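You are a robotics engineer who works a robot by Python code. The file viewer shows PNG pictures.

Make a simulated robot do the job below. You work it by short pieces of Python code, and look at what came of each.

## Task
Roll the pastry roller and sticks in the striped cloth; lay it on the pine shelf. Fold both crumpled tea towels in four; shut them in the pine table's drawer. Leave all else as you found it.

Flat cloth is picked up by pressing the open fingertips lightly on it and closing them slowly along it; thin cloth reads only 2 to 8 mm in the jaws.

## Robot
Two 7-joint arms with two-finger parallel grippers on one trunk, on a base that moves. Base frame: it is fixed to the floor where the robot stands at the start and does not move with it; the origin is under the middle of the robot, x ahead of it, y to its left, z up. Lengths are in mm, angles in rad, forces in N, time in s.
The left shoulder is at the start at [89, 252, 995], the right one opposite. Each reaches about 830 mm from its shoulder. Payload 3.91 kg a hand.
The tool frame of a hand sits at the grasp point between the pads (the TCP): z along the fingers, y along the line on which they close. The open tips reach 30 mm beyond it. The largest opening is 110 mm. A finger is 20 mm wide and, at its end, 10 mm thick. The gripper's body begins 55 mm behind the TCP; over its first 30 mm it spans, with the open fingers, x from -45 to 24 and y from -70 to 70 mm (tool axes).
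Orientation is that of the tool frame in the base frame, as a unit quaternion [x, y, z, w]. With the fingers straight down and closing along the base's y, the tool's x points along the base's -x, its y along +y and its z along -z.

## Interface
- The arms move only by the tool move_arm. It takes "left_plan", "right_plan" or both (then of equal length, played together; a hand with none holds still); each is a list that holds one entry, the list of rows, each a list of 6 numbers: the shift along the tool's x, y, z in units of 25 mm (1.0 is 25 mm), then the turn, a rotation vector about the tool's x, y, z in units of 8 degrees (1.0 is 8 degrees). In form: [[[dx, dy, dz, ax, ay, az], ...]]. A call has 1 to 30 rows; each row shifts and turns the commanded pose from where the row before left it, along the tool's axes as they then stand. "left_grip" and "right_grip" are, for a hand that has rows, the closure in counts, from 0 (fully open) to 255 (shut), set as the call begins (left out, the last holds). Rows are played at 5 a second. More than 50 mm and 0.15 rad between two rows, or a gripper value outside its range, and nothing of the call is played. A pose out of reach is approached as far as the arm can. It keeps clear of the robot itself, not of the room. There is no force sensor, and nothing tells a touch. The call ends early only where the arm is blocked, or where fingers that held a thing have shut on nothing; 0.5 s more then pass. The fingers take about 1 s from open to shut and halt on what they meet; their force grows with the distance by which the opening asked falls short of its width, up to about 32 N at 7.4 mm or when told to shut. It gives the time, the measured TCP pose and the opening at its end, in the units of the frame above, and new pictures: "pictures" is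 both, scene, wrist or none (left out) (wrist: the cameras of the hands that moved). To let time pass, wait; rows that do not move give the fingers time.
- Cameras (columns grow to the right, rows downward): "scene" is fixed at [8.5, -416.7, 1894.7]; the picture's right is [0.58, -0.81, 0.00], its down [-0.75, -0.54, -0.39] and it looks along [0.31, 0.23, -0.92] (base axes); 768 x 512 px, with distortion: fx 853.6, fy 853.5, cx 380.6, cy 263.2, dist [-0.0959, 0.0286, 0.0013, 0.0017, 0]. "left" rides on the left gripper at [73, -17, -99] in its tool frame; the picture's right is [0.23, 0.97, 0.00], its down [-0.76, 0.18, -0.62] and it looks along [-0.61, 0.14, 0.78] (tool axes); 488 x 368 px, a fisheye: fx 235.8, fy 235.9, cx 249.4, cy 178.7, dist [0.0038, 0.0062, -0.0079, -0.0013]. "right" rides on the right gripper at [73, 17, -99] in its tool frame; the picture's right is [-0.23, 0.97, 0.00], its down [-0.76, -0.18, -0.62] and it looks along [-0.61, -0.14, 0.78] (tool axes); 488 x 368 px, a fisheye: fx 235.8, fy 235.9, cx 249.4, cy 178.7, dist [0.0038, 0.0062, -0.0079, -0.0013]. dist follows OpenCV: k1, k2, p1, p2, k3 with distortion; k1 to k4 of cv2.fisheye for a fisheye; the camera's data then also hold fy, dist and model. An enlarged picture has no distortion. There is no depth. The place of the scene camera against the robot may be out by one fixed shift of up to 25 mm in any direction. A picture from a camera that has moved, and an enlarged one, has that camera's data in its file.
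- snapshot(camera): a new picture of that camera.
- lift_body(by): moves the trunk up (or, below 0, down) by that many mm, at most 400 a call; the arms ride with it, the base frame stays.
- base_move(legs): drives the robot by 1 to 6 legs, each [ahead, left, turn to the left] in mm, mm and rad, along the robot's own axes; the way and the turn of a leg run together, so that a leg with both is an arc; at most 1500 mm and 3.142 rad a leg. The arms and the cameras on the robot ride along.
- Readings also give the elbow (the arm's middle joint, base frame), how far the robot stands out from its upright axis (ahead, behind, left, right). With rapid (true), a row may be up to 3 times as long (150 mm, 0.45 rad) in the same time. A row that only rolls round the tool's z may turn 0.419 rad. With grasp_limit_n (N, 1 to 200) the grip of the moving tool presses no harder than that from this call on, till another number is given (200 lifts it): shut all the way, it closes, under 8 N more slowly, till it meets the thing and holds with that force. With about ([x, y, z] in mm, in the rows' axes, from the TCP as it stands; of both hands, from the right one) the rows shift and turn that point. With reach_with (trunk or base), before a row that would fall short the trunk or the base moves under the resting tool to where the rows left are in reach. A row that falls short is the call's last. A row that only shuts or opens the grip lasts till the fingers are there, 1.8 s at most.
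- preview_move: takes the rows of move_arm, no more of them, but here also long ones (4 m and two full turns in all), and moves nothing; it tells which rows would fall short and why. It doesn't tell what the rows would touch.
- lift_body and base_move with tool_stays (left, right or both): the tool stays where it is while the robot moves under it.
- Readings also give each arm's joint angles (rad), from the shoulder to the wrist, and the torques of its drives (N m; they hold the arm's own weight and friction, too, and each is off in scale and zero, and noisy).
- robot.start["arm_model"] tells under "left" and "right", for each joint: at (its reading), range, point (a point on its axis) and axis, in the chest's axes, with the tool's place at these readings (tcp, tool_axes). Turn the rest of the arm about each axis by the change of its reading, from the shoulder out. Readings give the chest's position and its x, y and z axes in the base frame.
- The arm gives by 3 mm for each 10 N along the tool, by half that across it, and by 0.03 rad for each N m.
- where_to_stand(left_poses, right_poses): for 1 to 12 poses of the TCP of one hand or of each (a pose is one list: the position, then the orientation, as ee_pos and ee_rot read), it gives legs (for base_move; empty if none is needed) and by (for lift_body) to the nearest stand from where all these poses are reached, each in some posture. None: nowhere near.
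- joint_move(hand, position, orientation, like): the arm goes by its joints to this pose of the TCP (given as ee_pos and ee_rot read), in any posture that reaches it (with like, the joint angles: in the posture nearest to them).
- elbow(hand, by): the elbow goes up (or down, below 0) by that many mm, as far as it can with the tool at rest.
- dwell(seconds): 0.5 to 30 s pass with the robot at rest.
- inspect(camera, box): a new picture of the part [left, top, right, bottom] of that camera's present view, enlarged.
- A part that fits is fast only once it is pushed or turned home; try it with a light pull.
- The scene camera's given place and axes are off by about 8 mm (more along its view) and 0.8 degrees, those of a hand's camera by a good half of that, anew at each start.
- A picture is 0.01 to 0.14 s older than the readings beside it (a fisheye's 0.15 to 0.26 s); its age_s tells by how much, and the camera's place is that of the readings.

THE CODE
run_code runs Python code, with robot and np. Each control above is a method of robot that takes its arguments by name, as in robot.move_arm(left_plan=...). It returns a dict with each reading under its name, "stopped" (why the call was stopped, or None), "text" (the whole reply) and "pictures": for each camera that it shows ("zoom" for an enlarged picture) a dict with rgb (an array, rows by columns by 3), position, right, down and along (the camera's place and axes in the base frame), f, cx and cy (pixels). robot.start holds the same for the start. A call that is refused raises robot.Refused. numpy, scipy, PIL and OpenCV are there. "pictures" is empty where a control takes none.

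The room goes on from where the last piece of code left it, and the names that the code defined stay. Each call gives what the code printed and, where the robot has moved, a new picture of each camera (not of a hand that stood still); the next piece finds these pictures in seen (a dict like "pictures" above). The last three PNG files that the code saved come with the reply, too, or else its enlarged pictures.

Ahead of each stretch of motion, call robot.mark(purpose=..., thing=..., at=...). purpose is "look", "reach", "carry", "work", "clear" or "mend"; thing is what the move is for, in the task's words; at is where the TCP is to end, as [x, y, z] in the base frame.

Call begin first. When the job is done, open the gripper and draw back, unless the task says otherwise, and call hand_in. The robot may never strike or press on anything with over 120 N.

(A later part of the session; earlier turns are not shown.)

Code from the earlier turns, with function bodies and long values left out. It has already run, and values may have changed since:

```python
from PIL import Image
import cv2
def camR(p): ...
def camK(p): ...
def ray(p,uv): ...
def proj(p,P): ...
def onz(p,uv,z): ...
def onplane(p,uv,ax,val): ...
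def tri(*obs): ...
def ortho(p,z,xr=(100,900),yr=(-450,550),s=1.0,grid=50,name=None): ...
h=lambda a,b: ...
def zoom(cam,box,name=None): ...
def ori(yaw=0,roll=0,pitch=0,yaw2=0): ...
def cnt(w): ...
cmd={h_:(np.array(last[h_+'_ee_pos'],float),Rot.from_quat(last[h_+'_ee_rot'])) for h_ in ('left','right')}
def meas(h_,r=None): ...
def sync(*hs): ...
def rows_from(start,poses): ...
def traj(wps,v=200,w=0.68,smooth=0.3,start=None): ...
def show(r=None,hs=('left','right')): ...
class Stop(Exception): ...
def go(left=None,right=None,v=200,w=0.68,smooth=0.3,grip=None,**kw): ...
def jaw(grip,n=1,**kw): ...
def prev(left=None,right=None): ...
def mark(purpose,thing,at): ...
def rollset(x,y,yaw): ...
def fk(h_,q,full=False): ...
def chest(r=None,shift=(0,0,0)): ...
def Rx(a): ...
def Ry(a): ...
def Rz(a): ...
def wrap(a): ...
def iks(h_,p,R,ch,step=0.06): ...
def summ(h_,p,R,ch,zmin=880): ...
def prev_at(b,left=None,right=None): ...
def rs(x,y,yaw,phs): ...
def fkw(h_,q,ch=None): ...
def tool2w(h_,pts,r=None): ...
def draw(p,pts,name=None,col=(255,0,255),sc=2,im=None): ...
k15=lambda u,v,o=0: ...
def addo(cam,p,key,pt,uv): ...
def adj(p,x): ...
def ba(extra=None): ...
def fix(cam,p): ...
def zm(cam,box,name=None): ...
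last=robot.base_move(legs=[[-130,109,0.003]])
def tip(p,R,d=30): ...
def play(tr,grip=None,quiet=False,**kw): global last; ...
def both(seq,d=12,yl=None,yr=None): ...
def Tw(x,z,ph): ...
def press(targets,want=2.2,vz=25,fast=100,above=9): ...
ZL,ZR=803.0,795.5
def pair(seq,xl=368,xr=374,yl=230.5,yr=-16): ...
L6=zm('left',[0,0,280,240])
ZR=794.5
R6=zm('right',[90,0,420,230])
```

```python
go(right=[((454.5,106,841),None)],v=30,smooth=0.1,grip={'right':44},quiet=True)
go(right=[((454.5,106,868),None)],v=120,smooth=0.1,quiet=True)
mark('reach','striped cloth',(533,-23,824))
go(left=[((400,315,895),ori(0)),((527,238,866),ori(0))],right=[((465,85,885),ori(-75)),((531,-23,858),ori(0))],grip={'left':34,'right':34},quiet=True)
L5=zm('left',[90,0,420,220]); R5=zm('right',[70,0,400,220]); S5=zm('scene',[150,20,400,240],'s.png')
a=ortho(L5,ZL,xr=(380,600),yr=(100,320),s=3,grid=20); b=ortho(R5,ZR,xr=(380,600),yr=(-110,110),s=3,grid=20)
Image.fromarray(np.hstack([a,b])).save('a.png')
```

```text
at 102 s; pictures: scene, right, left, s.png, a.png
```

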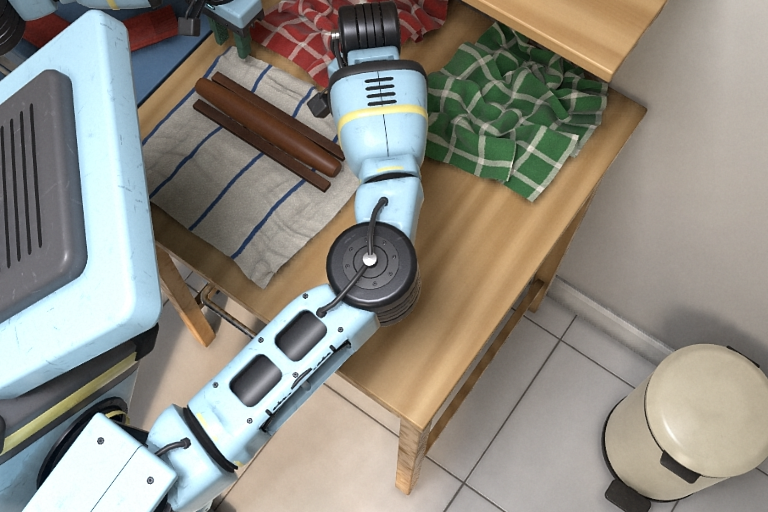

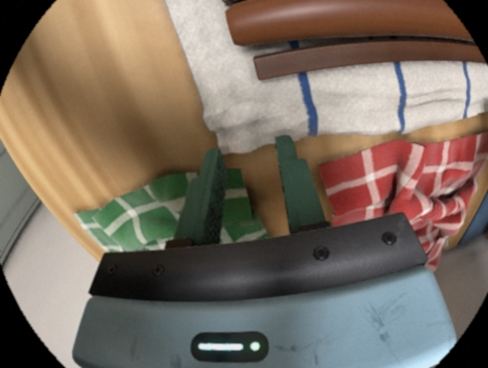

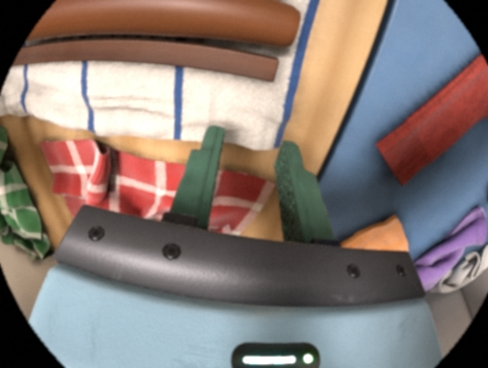

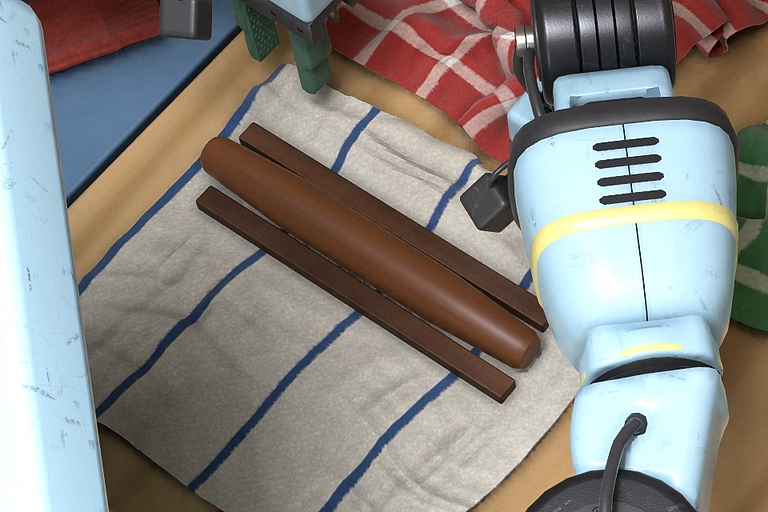

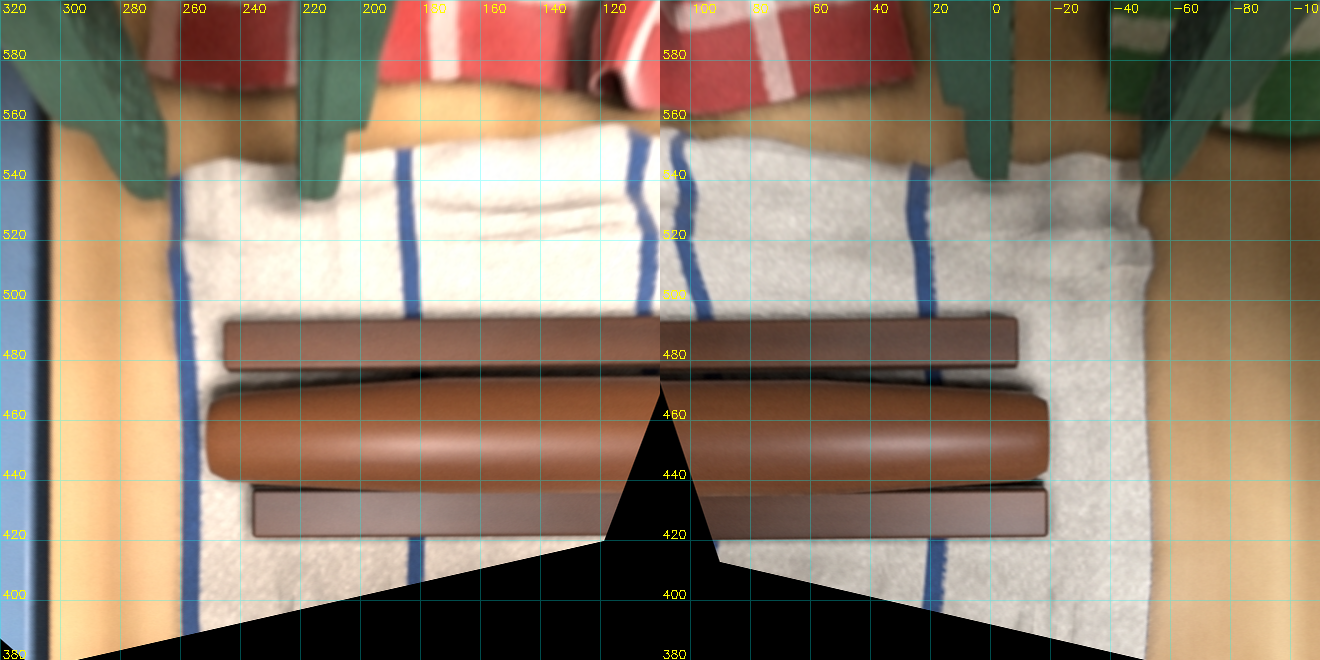

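```python
zc=press({'left':(532,239,833.3,ori()),'right':(534,-24,823.8,ori())})
go(left=[(cmd['left'][0]+[0,-13,0],None)],right=[(cmd['right'][0]+[0,13,0],None)],v=16,smooth=0.1,grip={'left':0,'right':0},grasp_limit_n=10,quiet=True)
print(last['left_width'],last['right_width'])
ZL,ZR=803.3,794.3
Lw,Rw=pair([(0,7,0),(-12,26,2),(-36,42,8),(-80,53,20),(-112,53,32),(-136,44,42),(-145,34,46)],xl=532,xr=534,yl=226,yr=-11)
mark('work','striped cloth',Lw[-1][0])
go(left=Lw,right=Rw,v=[30,60,60,55,55,55,45],grasp_limit_n=15)
S5=zm('scene',[130,50,360,250],'s.png')
a=zm('left',[40,20,420,240]); b=zm('right',[70,20,450,240])
Image.fromarray(cv2.resize(np.hstack([a['rgb'],b['rgb']]),None,fx=1.5,fy=1.5,interpolation=cv2.INTER_CUBIC)).save('a.png')
ortho(S5,815,xr=(220,500),yr=(-90,300),s=3,grid=20,name='b.png');
```

```text
press {'left': np.float64(2.1), 'right': np.float64(2.2)} {'left': np.float64(833.2), 'right': np.float64(823.8)}
13.0 12.6
  left: pos [365.3 226.1 859.5] err [-0.1  0.1  1.4] rot err [-0.   0.5  0.1] w 2.1 elbow [236.8, 527.8, 1057.0]
     q [2.438, 0.609, -1.822, 2.342, -2.297, 1.508, -1.328] tq [15.58, -0.66, 8.1, -0.27, -0.55, 0.15, 0.09]
  right: pos [367.2 -10.6 849.2] err [-0.2  0.4  0.1] rot err [ 0.   0.5 -0.1] w 2.1 elbow [243.9, -313.9, 1038.1]
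     q [2.372, 0.627, -1.796, 2.347, -2.342, 1.539, -1.339] tq [13.6, -0.6, 8.05, -1.45, -0.68, 0.26, -0.02]
  t 109.7 stopped None chest [-58.8, 106.9, 1007.1] base [-134.7, 104.9, 0.007]
at 110 s; pictures: scene, right, left, s.png, a.png, b.png
```

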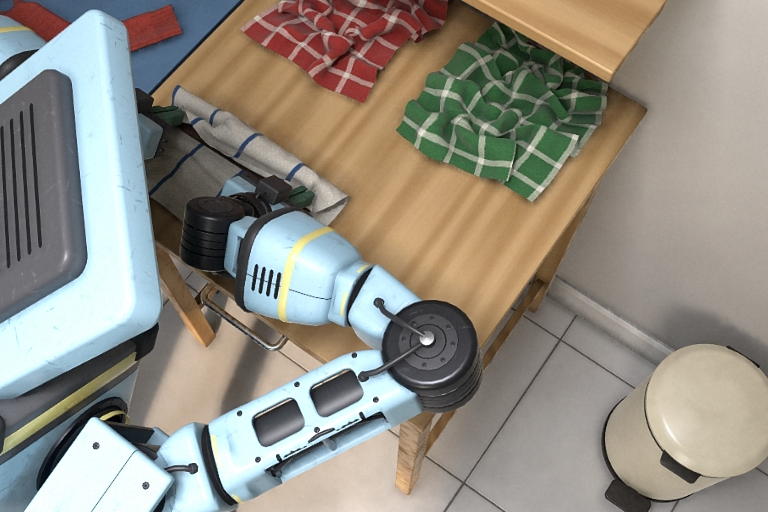

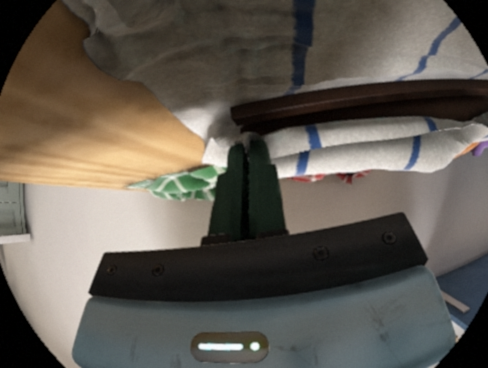

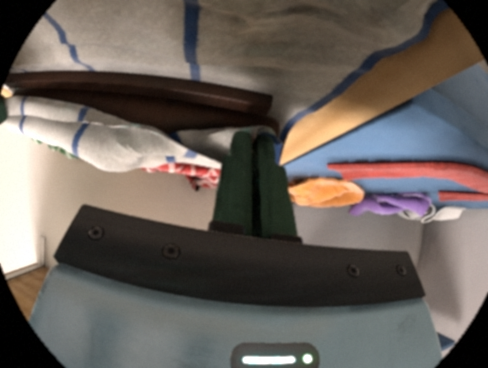

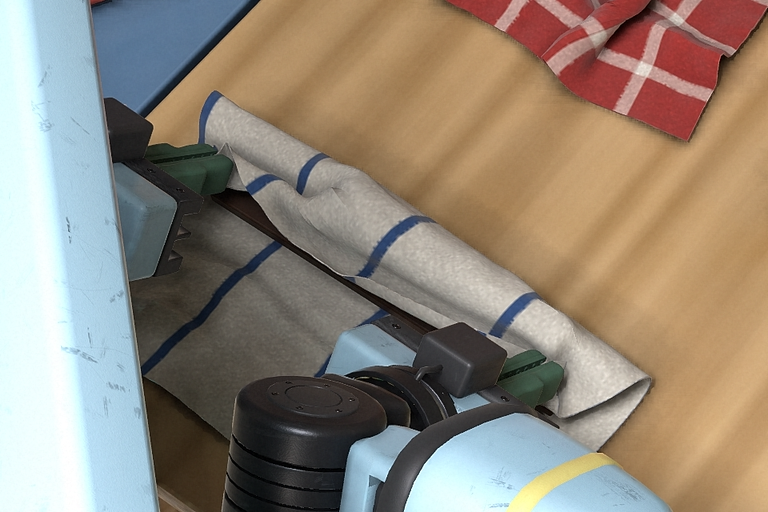

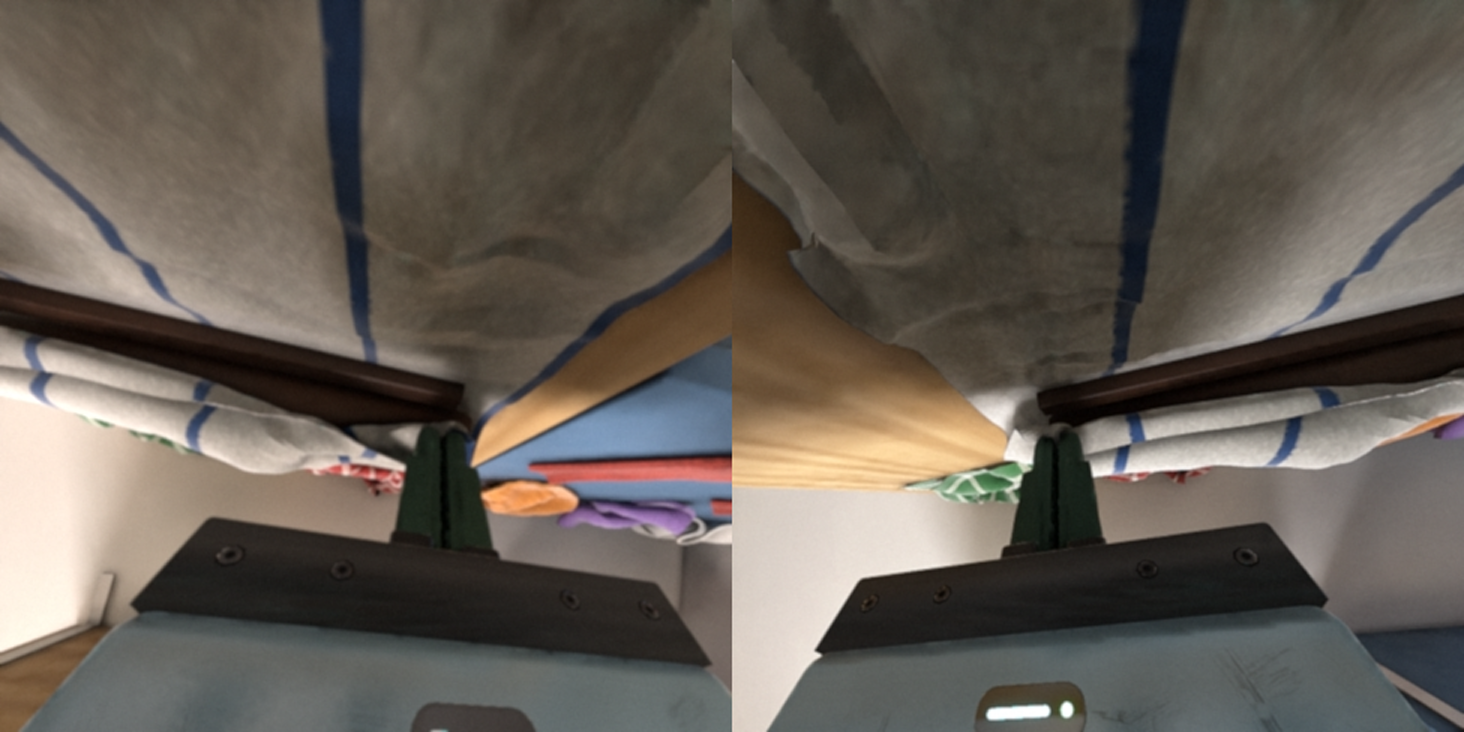

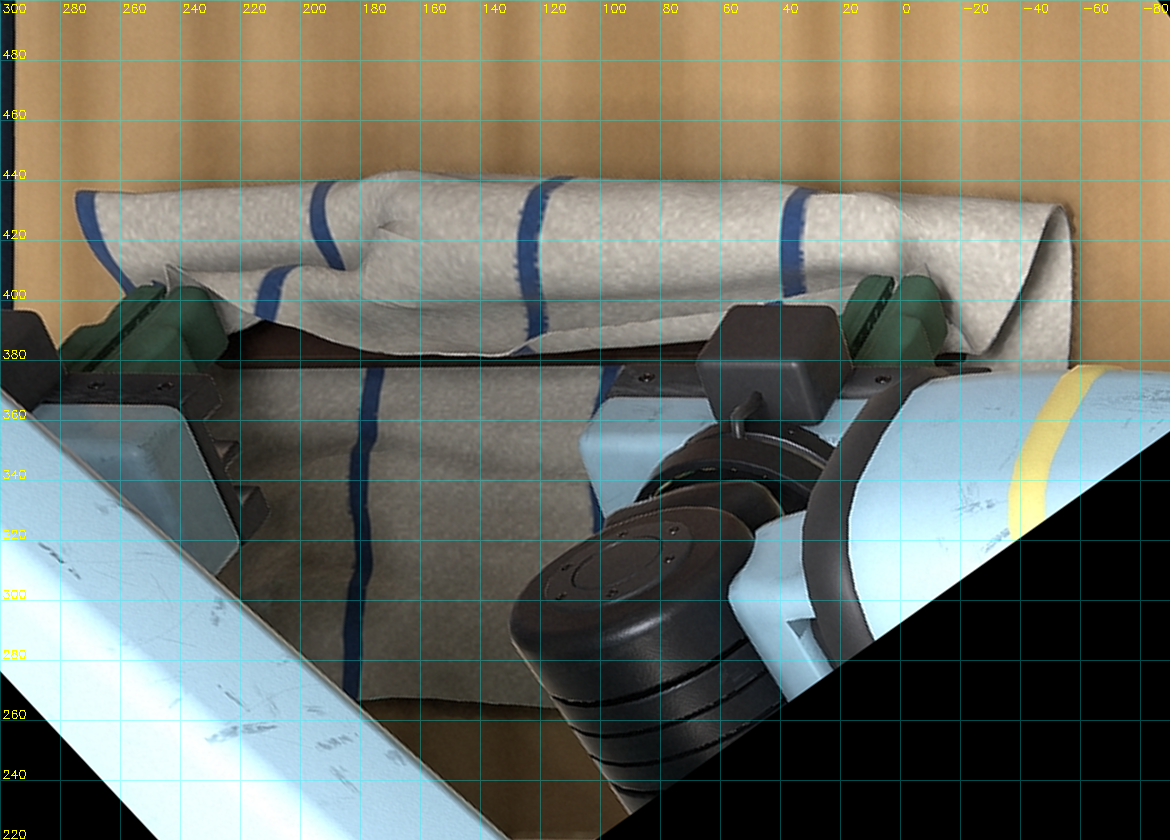

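```python
Lw,Rw=pair([(-147,27,48)],xl=532,xr=534,yl=226,yr=-11)
go(left=Lw,right=Rw,v=35,quiet=True,smooth=0.1)
jaw({'left':20,'right':20},quiet=True)
mark('reach','striped cloth',(262,238,833))
go(left=[tip((362,227,ZL+25),ori(pitch=44)),tip((335,230,ZL+30),ori(pitch=28)),tip((268,238,ZL+32),ori())],
   right=[tip((364,-12,ZR+25),ori(pitch=44)),tip((337,-12,ZR+30),ori(pitch=28)),tip((270,-10,ZR+32),ori())],v=[60,120,160],grip={'left':34,'right':34})
S5=zm('scene',[130,50,360,310],'s.png')
L5=zm('left',[90,20,420,240]); R5=zm('right',[70,20,400,240])
a=ortho(L5,ZL,xr=(210,430),yr=(100,320),s=3,grid=20); b=ortho(R5,ZR,xr=(210,430),yr=(-110,110),s=3,grid=20)
Image.fromarray(np.hstack([a,b])).save('a.png')
ortho(S5,810,xr=(220,500),yr=(-90,300),s=3,grid=20,name='b.png');
```

```text
left: pos [267.8 238.2 866.2] err [-0.2  0.2  0.9] rot err [-0.1  0.1  0.3] w 34.0 elbow [225.9, 544.1, 1060.0]
     q [2.442, 0.67, -1.621, 2.213, -1.356, 1.536, -1.607] tq [15.23, -0.54, 8.41, -0.79, -0.05, -0.04, 0.08]
  right: pos [270.3  -9.8 857.1] err [0.3 0.2 0.8] rot err [ 0.   0.2 -0.1] w 34.0 elbow [242.1, -317.1, 1042.9]
     q [2.37, 0.639, -1.578, 2.204, -1.4, 1.566, -1.567] tq [13.72, 0.08, 8.19, -2.25, -0.12, 0.08, -0.02]
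  t 118.2 stopped None chest [-58.7, 106.9, 1006.5] base [-134.7, 104.9, 0.007]
at 118 s; pictures: scene, right, left, s.png, a.png, b.png
```

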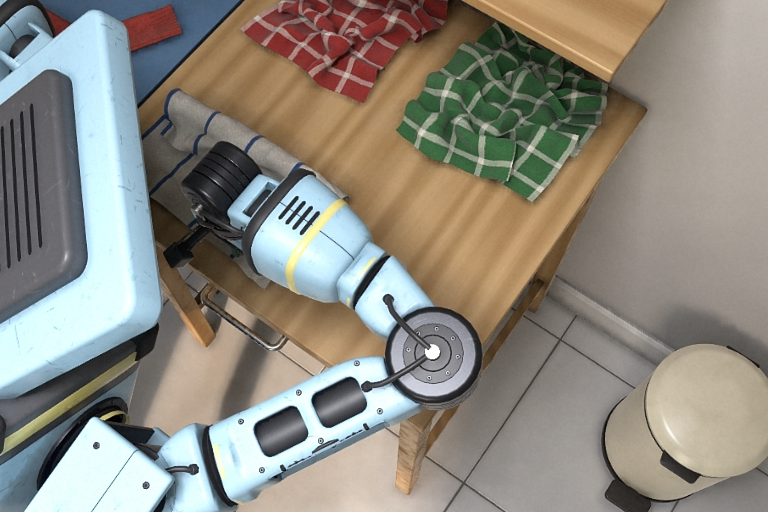

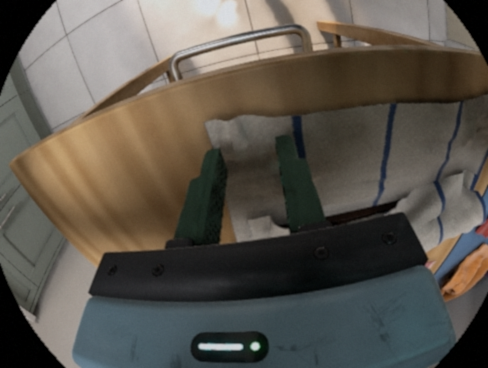

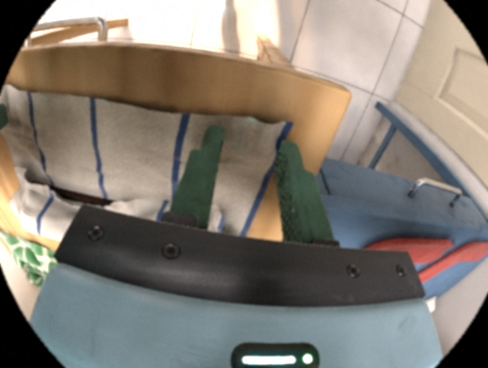

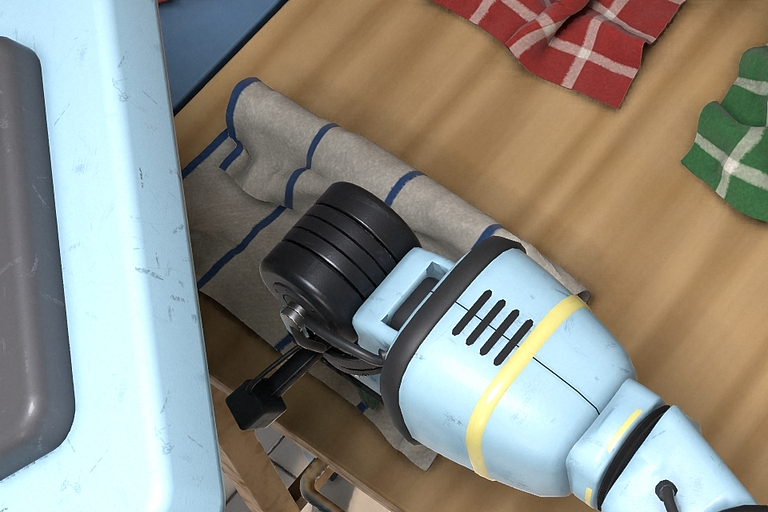

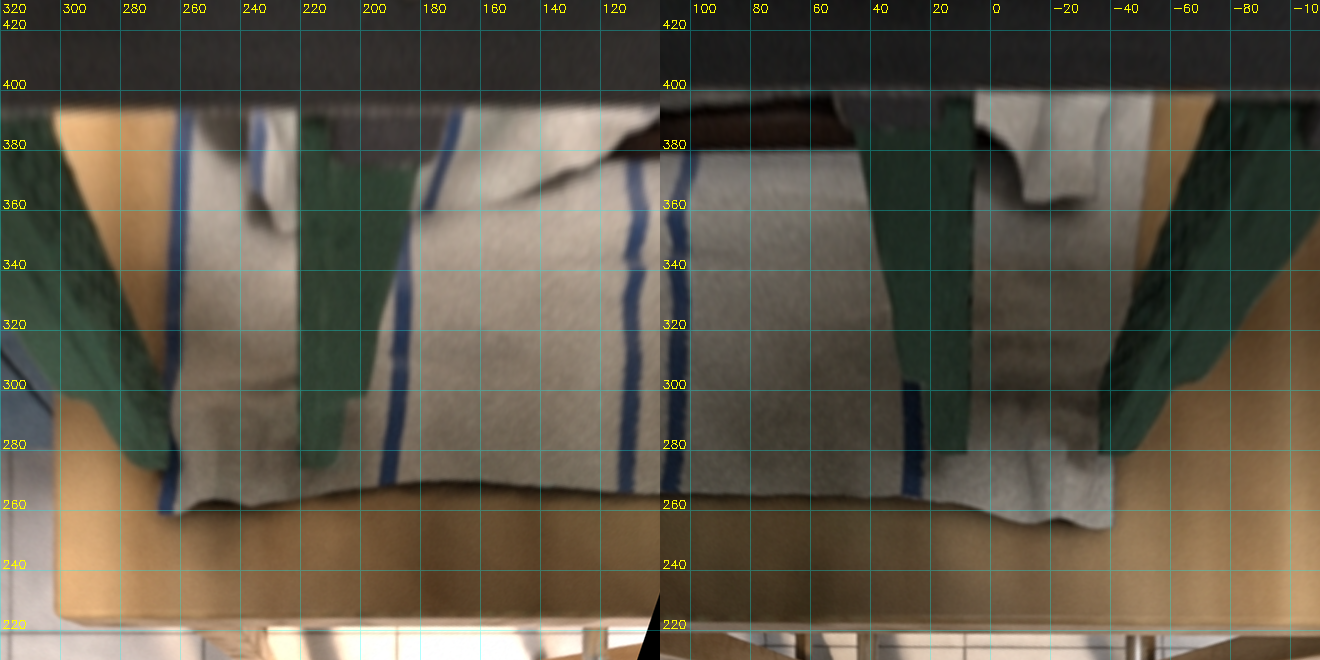

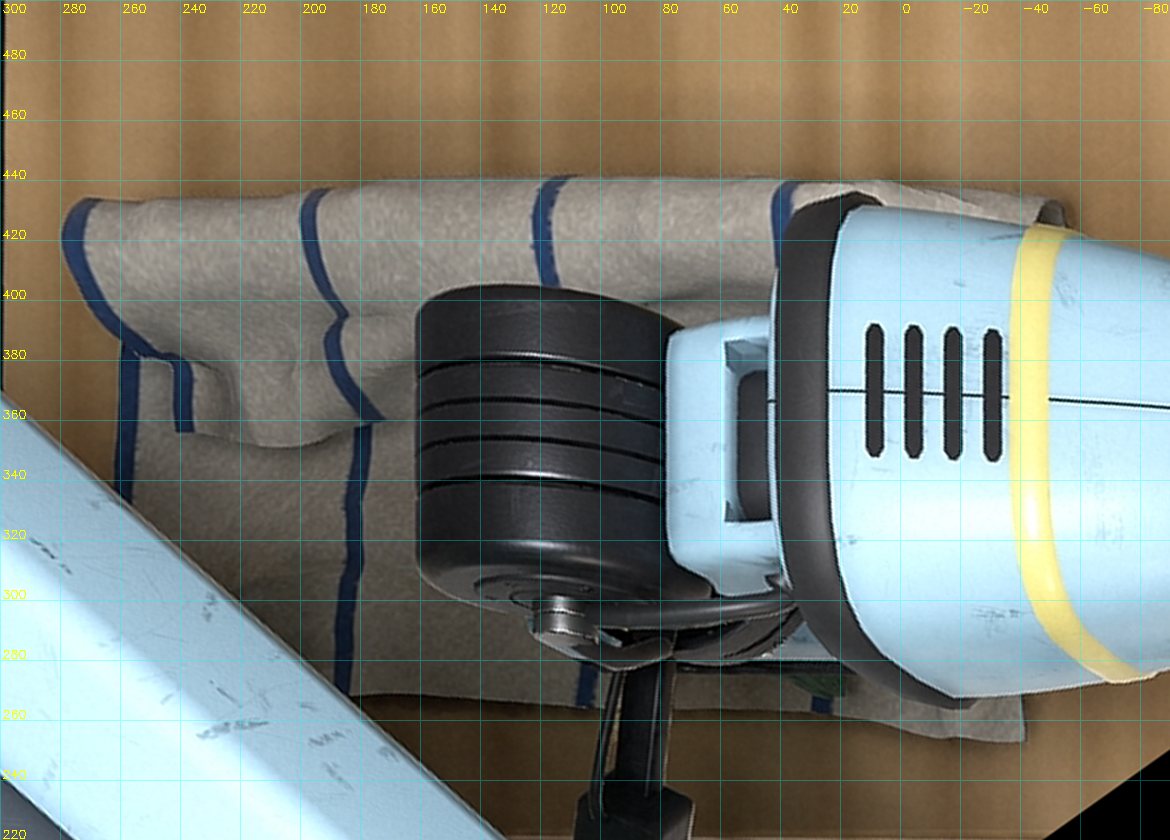

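```python
HR=zm('right',[140,0,350,110]); HL=zm('left',[10,0,160,90])
Image.fromarray(np.hstack([HR['rgb'],HL['rgb']])).save('handle2.png')
def shut(hs,lim=14,below=5,tries=3):
    for i in range(tries):
        if all(last[h_+'_width']<below for h_ in hs): break
        w0=[last[h_+'_width'] for h_ in hs]
        jaw({h_:0 for h_ in hs},grasp_limit_n=lim,quiet=True)
        if all(abs(last[h_+'_width']-w)<0.5 for h_,w in zip(hs,w0)): break
    print('  widths',[last[h_+'_width'] for h_ in hs])
zc=press({'left':(273,240,833,ori()),'right':(269,-16,826,ori())})
go(left=[(cmd['left'][0]+[0,-13,0],None)],right=[(cmd['right'][0]+[0,13,0],None)],v=16,smooth=0.1,grip={'left':0,'right':0},grasp_limit_n=10,quiet=True)
shut(('left','right'))
ZL,ZR=803.2,795
Lw,Rw=pair([(0,7,0),(5,30,0),(30,65,0),(70,91,-2),(115,99,-5),(163,90,-10),(198,65,-15),(214,40,-18),(218,22,-20)],xl=273,xr=269,yl=227,yr=-3)
prev(Lw,Rw)
mark('work','striped cloth',Lw[-1][0])
go(left=Lw,right=Rw,v=[30,70,90,100,100,80,60,50,40],grasp_limit_n=15)
S5=zm('scene',[150,30,400,250],'s.png')
a=zm('left',[40,0,420,220]); b=zm('right',[70,0,450,220])
Image.fromarray(cv2.resize(np.hstack([a['rgb'],b['rgb']]),None,fx=1.5,fy=1.5,interpolation=cv2.INTER_CUBIC)).save('a.png')
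```

```text
press {'left': np.float64(1.9), 'right': np.float64(3.5)} {'left': np.float64(832.7), 'right': np.float64(827.3)}
  widths [2.1, 2.1]
every row is in reach
  left: pos [501.3 226.8 854.6] err [ 0.  -0.2  1.2] rot err [ 0.2 -0.1  0.1] w 2.1 elbow [289.0, 361.0, 1023.0]
     q [2.293, 0.086, -1.669, 0.646, -1.258, 1.888, -2.559] tq [23.2, 1.11, 5.32, -0.1, 0.09, 0.15, 0.09]
  right: pos [497.5  -2.8 844.7] err [ 0.2  0.2 -0.5] rot err [-0.2  0.1  0. ] w 2.1 elbow [293.0, -151.1, 1013.0]
     q [2.258, 0.117, -1.602, 0.712, -1.311, 1.888, -2.503] tq [21.66, 1.13, 6.13, -1.23, 0.13, 0.23, 0.0]
  t 126.9 stopped None chest [-58.7, 106.9, 1006.2] base [-134.7, 104.9, 0.007]
at 127 s; pictures: scene, right, left, handle2.png, s.png, a.png
```

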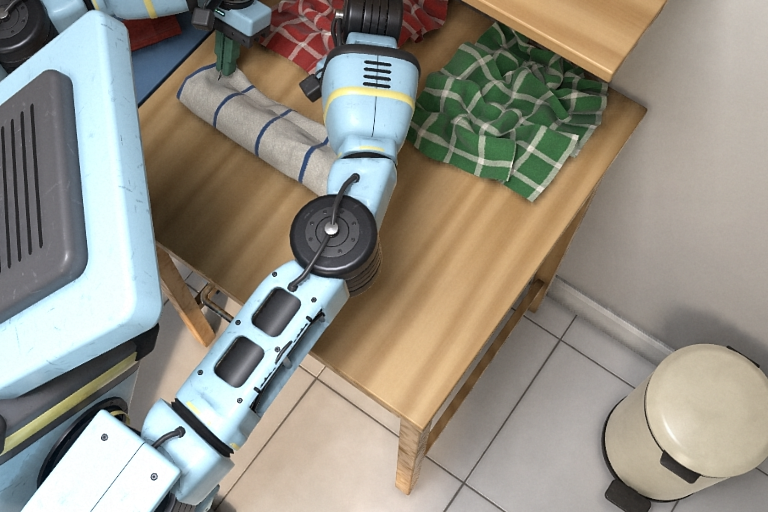

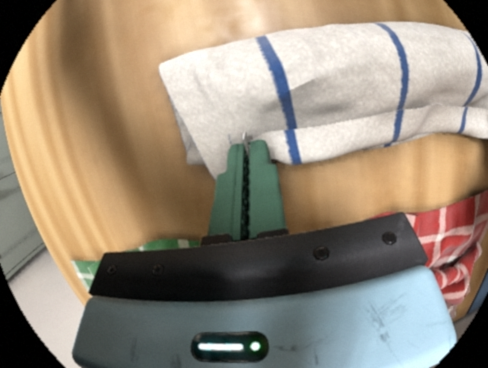

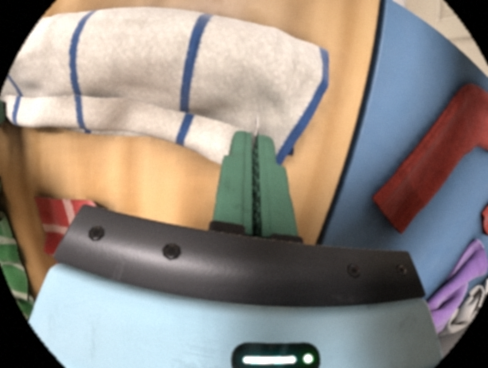

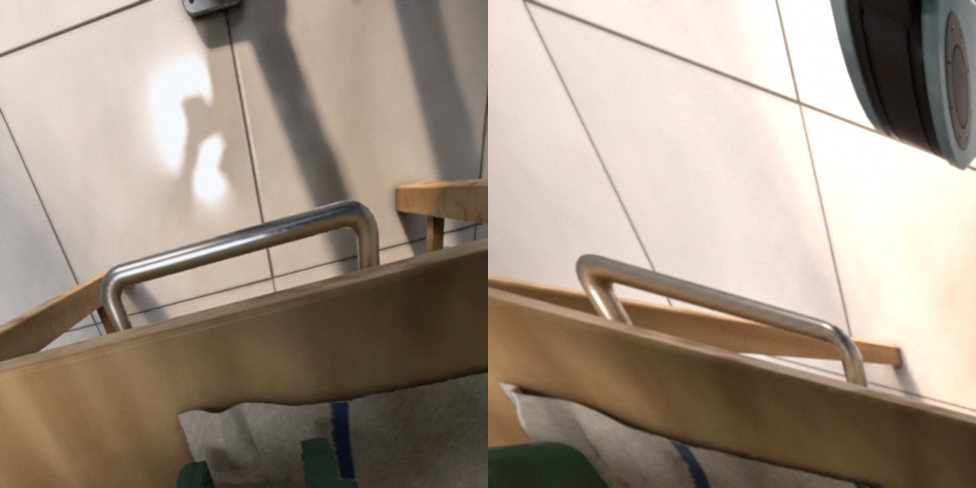

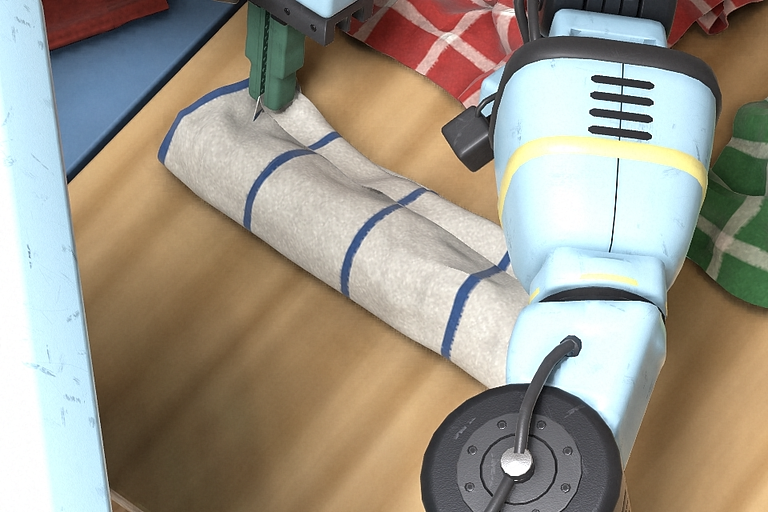

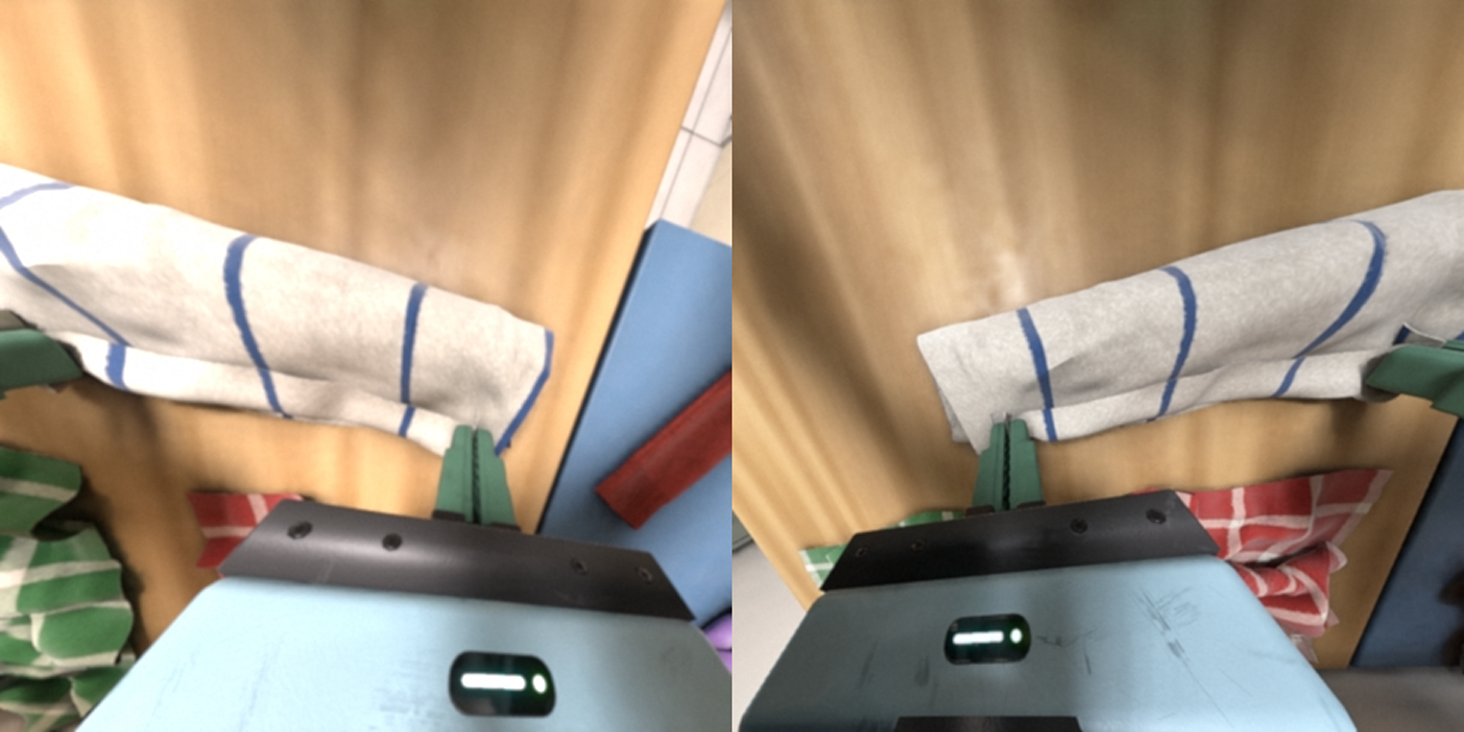

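```python
print('roll front',onz(a,[k15(553,332),k15(250,235)],ZL+8).round(0),onz(b,[k15(918,335,732),k15(1170,267,732)],ZR+8).round(0))
mark('clear','striped cloth',(512,227,880))
jaw({'left':20,'right':20},quiet=True)
Lw,Rw=pair([(240,24,-12),(238,55,-5)],xl=273,xr=269,yl=228,yr=-4)
go(left=Lw,right=Rw,v=[60,120],quiet=True,smooth=0.2)
YL,YR=214,2
mark('reach','striped cloth',(428,YL,837))
go(left=[tip((428,YL+3,ZL+62),ori(89))],right=[tip((428,YR-3,ZR+62),ori(-89))],grip={'left':88,'right':88})
S5=zm('scene',[130,30,380,250],'s.png')
a=zm('left',[60,0,420,220]); b=zm('right',[70,0,430,220])
Image.fromarray(np.hstack([ortho(a,ZL+8,xr=(330,570),yr=(40,290),s=3,grid=20),ortho(b,ZR+8,xr=(330,570),yr=(-80,170),s=3,grid=20)])).save('a.png')
def P7(p,R): return [float(x) for x in np.r_[p,R.as_quat()]]
for pt in (0,20,35):
  for x in (630,):
    r=robot.where_to_stand(left_poses=[P7(*tip((x-40,YL,1250),ori(90,pitch=pt))),P7(*tip((x,YL,1200),ori(90,pitch=pt)))],right_poses=[P7(*tip((x-40,YR,1250),ori(-90,pitch=pt))),P7(*tip((x,YR,1200),ori(-90,pitch=pt)))])
    print(pt,x,r['text'])
```

```text
roll front [[416. 265. 811.]
 [412.  95. 811.]] [[411. -52. 803.]
 [412. 107. 803.]]
  left: pos [428.2 216.4 896.4] err [ 0.2 -0.6  1.2] rot err [0.  0.2 0.2] w 87.8 elbow [254.9, 471.0, 1092.0]
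     q [2.536, 0.424, -1.777, 1.534, -1.26, 1.522, -0.52] tq [18.82, 0.72, 8.97, -1.66, 0.0, 0.01, -0.01]
  right: pos [ 4.278e+02 -7.000e-01  8.865e+02] err [-0.2  0.3 -0.5] rot err [ 0.2  0.  -0. ] w 87.8 elbow [263.3, -262.0, 1073.1]
     q [2.468, 0.454, -1.703, 1.564, -1.33, 1.559, -0.487] tq [17.86, 0.48, 9.34, -3.01, -0.02, 0.13, -0.06]
  t 132.3 stopped None chest [-58.6, 107.1, 1005.8] base [-134.7, 104.9, 0.007]
0 630 legs: None
by: None
20 630 legs: [[150.0, -75.0, 0.0]]
by: 200.0
35 630 legs: [[150.0, -150.0, 0.0], [0.0, 0.0, 0.262]]
by: 200.0
at 132 s; pictures: scene, right, left, s.png, a.png
```

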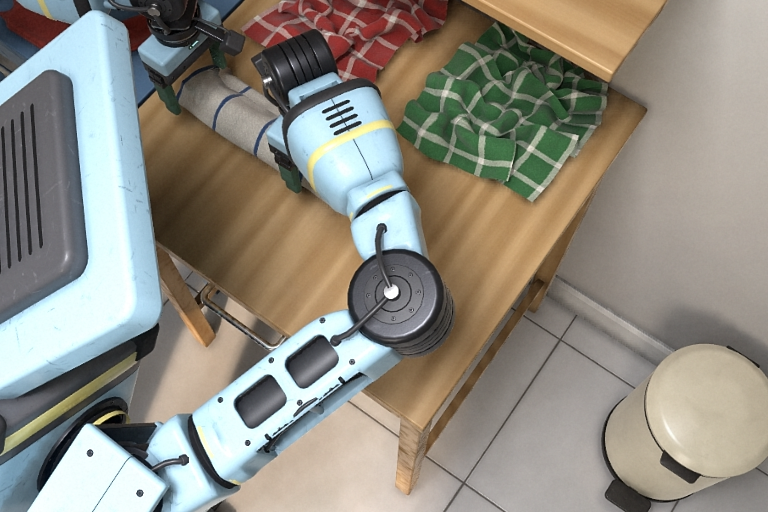

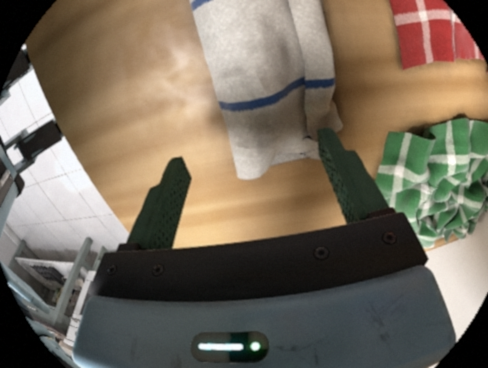

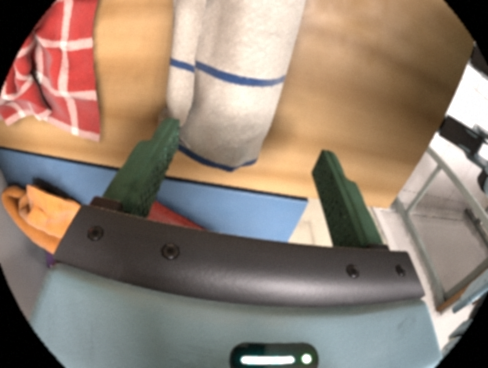

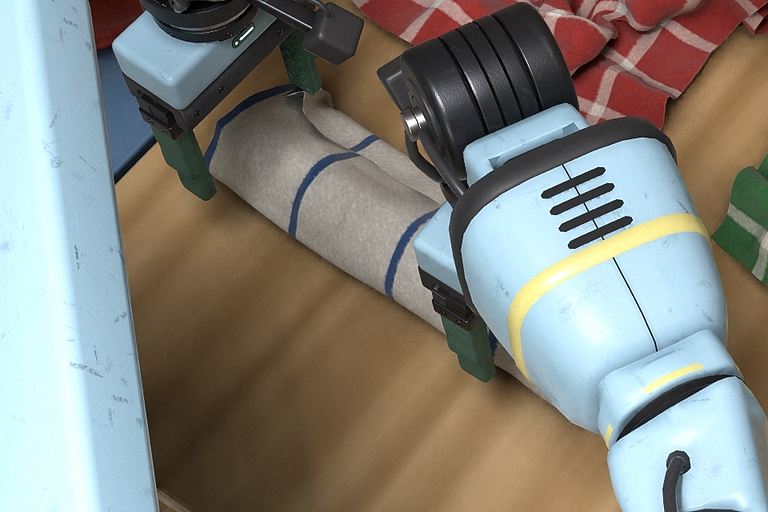

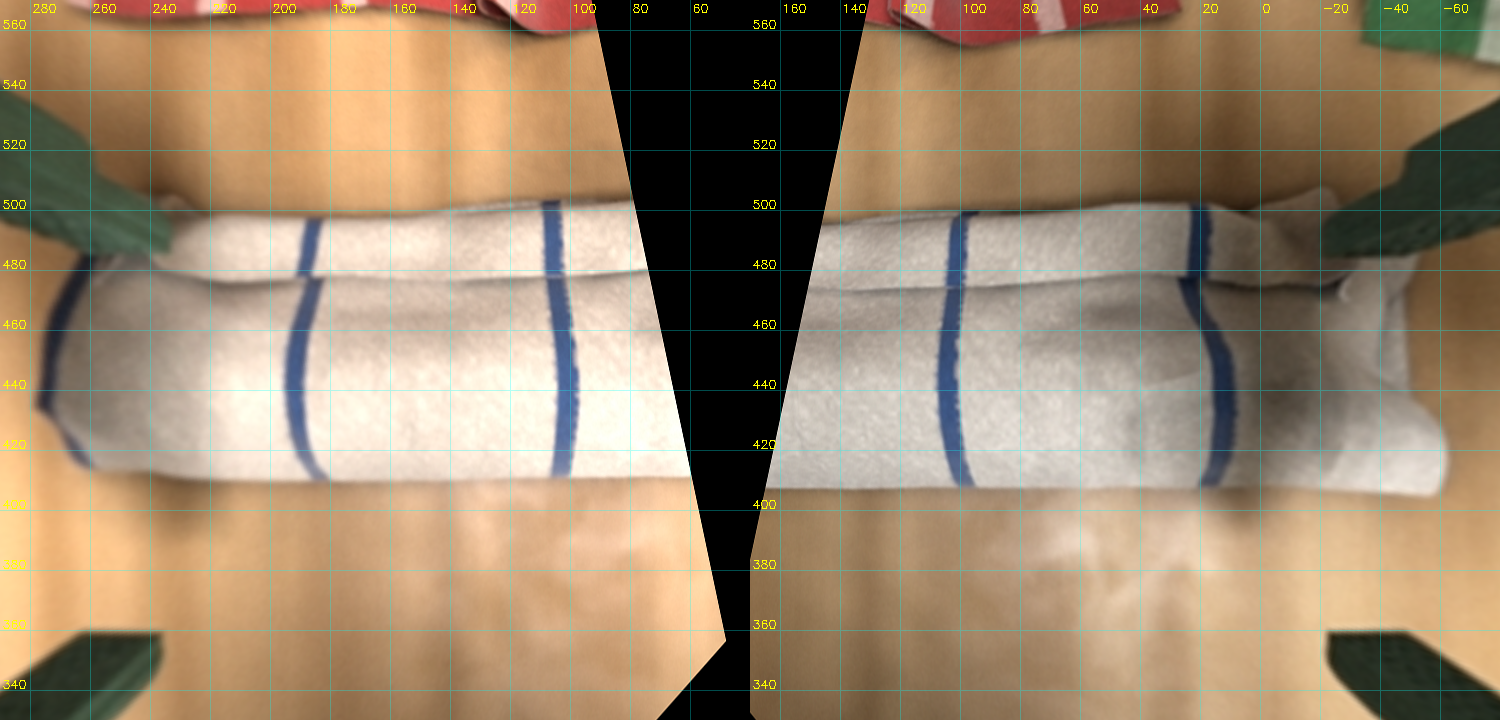

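```python
ZL,ZR=802.3,794.5
Lw,Rw=both([(432,45,14),(436,28,20),(436,16,20)],d=30)
mark('reach','striped cloth',Lw[-1][0])
go(left=Lw,right=Rw,v=[120,80,45],grip={'left':66,'right':66},quiet=True)
Lw,Rw=both([(439,15.5,20),(445,12.5,20)],d=30)
go(left=Lw,right=Rw,v=[6,12],smooth=0.1,grip={'left':0,'right':0},grasp_limit_n=20)
shut(('left','right'),lim=20,below=42)
S5=zm('scene',[130,30,380,250],'s.png')
```

```text
left: pos [434.5 213.6 846.8] err [-0.7 -0.4  3.8] rot err [-0.1 -0.2 -0.1] w 44.1 elbow [249.0, 493.1, 1082.2]
     q [2.512, 0.49, -1.873, 1.822, -1.684, 1.265, -0.225] tq [14.84, 0.19, 6.5, -1.11, -0.31, -0.1, 0.12]
  right: pos [432.9   2.4 838.2] err [-1.3  0.4  3. ] rot err [-0.1 -0.1  0.1] w 46.2 elbow [256.9, -281.8, 1062.3]
     q [2.442, 0.517, -1.808, 1.843, -1.744, 1.321, -0.208] tq [13.39, -0.48, 6.74, -2.56, -0.15, -0.05, 0.04]
  t 136.5 stopped None chest [-59.9, 106.7, 1007.2] base [-134.7, 104.9, 0.007]
  widths [45.1, 46.4]
at 138 s; pictures: scene, right, left, s.png
```

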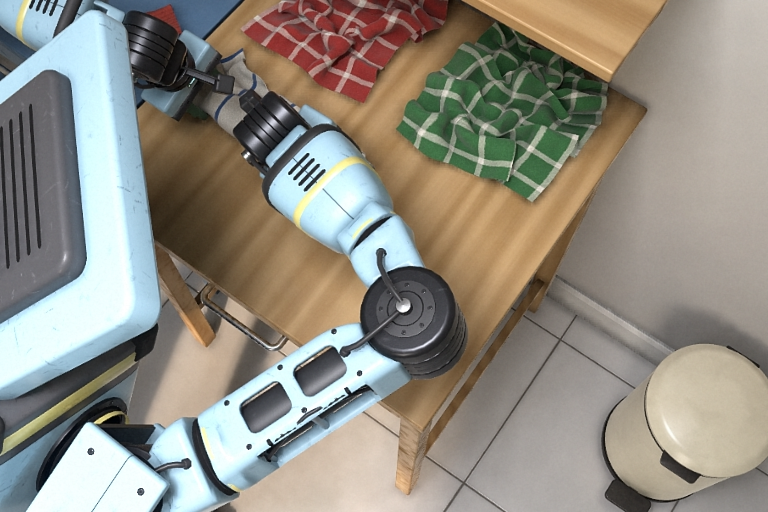

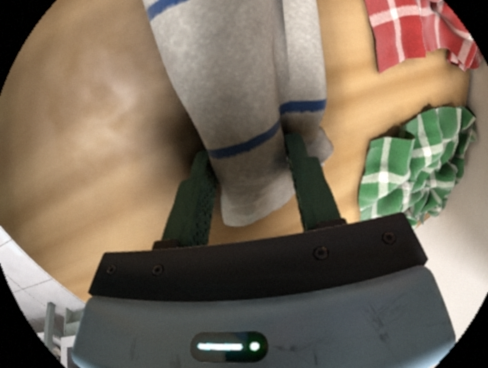

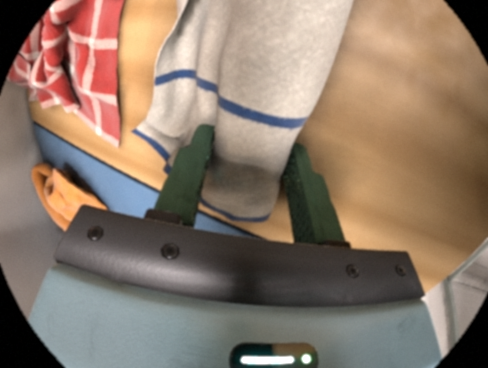

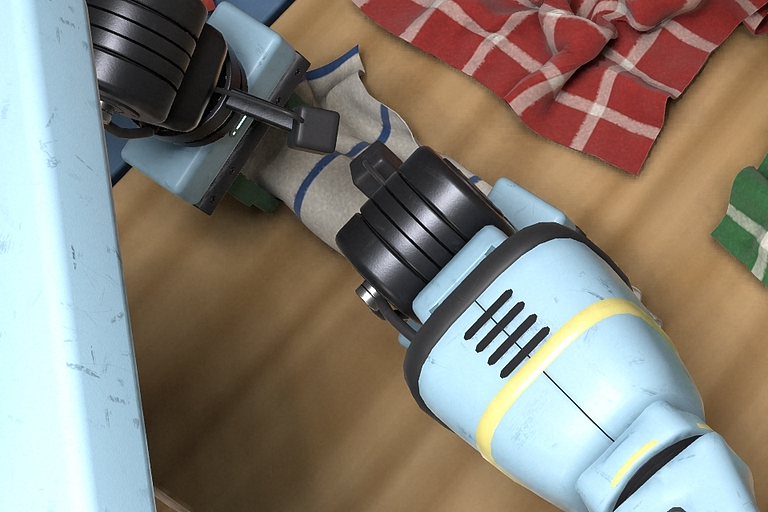

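```python
Lw,Rw=both([(445,30,20),(448,75,20)],d=30)
mark('carry','striped cloth',Lw[-1][0])
go(left=Lw,right=Rw,v=[30,70],grasp_limit_n=20)
S5=zm('scene',[130,30,400,250],'s.png')
a=zm('left',[60,0,420,220]); b=zm('right',[70,0,430,220])
Image.fromarray(cv2.resize(np.hstack([a['rgb'],b['rgb']]),None,fx=1.5,fy=1.5,interpolation=cv2.INTER_CUBIC)).save('a.png')
```

```text
left: pos [438.9 213.9 906.3] err [ 0.7 -0.1  0.8] rot err [-0.1  0.3 -0.2] w 44.9 elbow [240.0, 491.9, 1108.8]
     q [2.606, 0.489, -1.813, 1.768, -1.557, 1.342, -0.309] tq [18.81, 1.25, 9.31, -2.34, -0.56, 0.17, 0.17]
  right: pos [437.5   2.5 897.3] err [ 0.3  0.5 -0.4] rot err [-0.1  0.2  0.2] w 46.4 elbow [250.9, -281.0, 1085.9]
     q [2.522, 0.515, -1.73, 1.796, -1.63, 1.412, -0.281] tq [17.1, 1.35, 9.22, -3.42, -0.6, 0.16, 0.05]
  t 139.6 stopped None chest [-58.5, 106.8, 1005.8] base [-134.7, 104.9, 0.007]
at 140 s; pictures: scene, right, left, s.png, a.png
```

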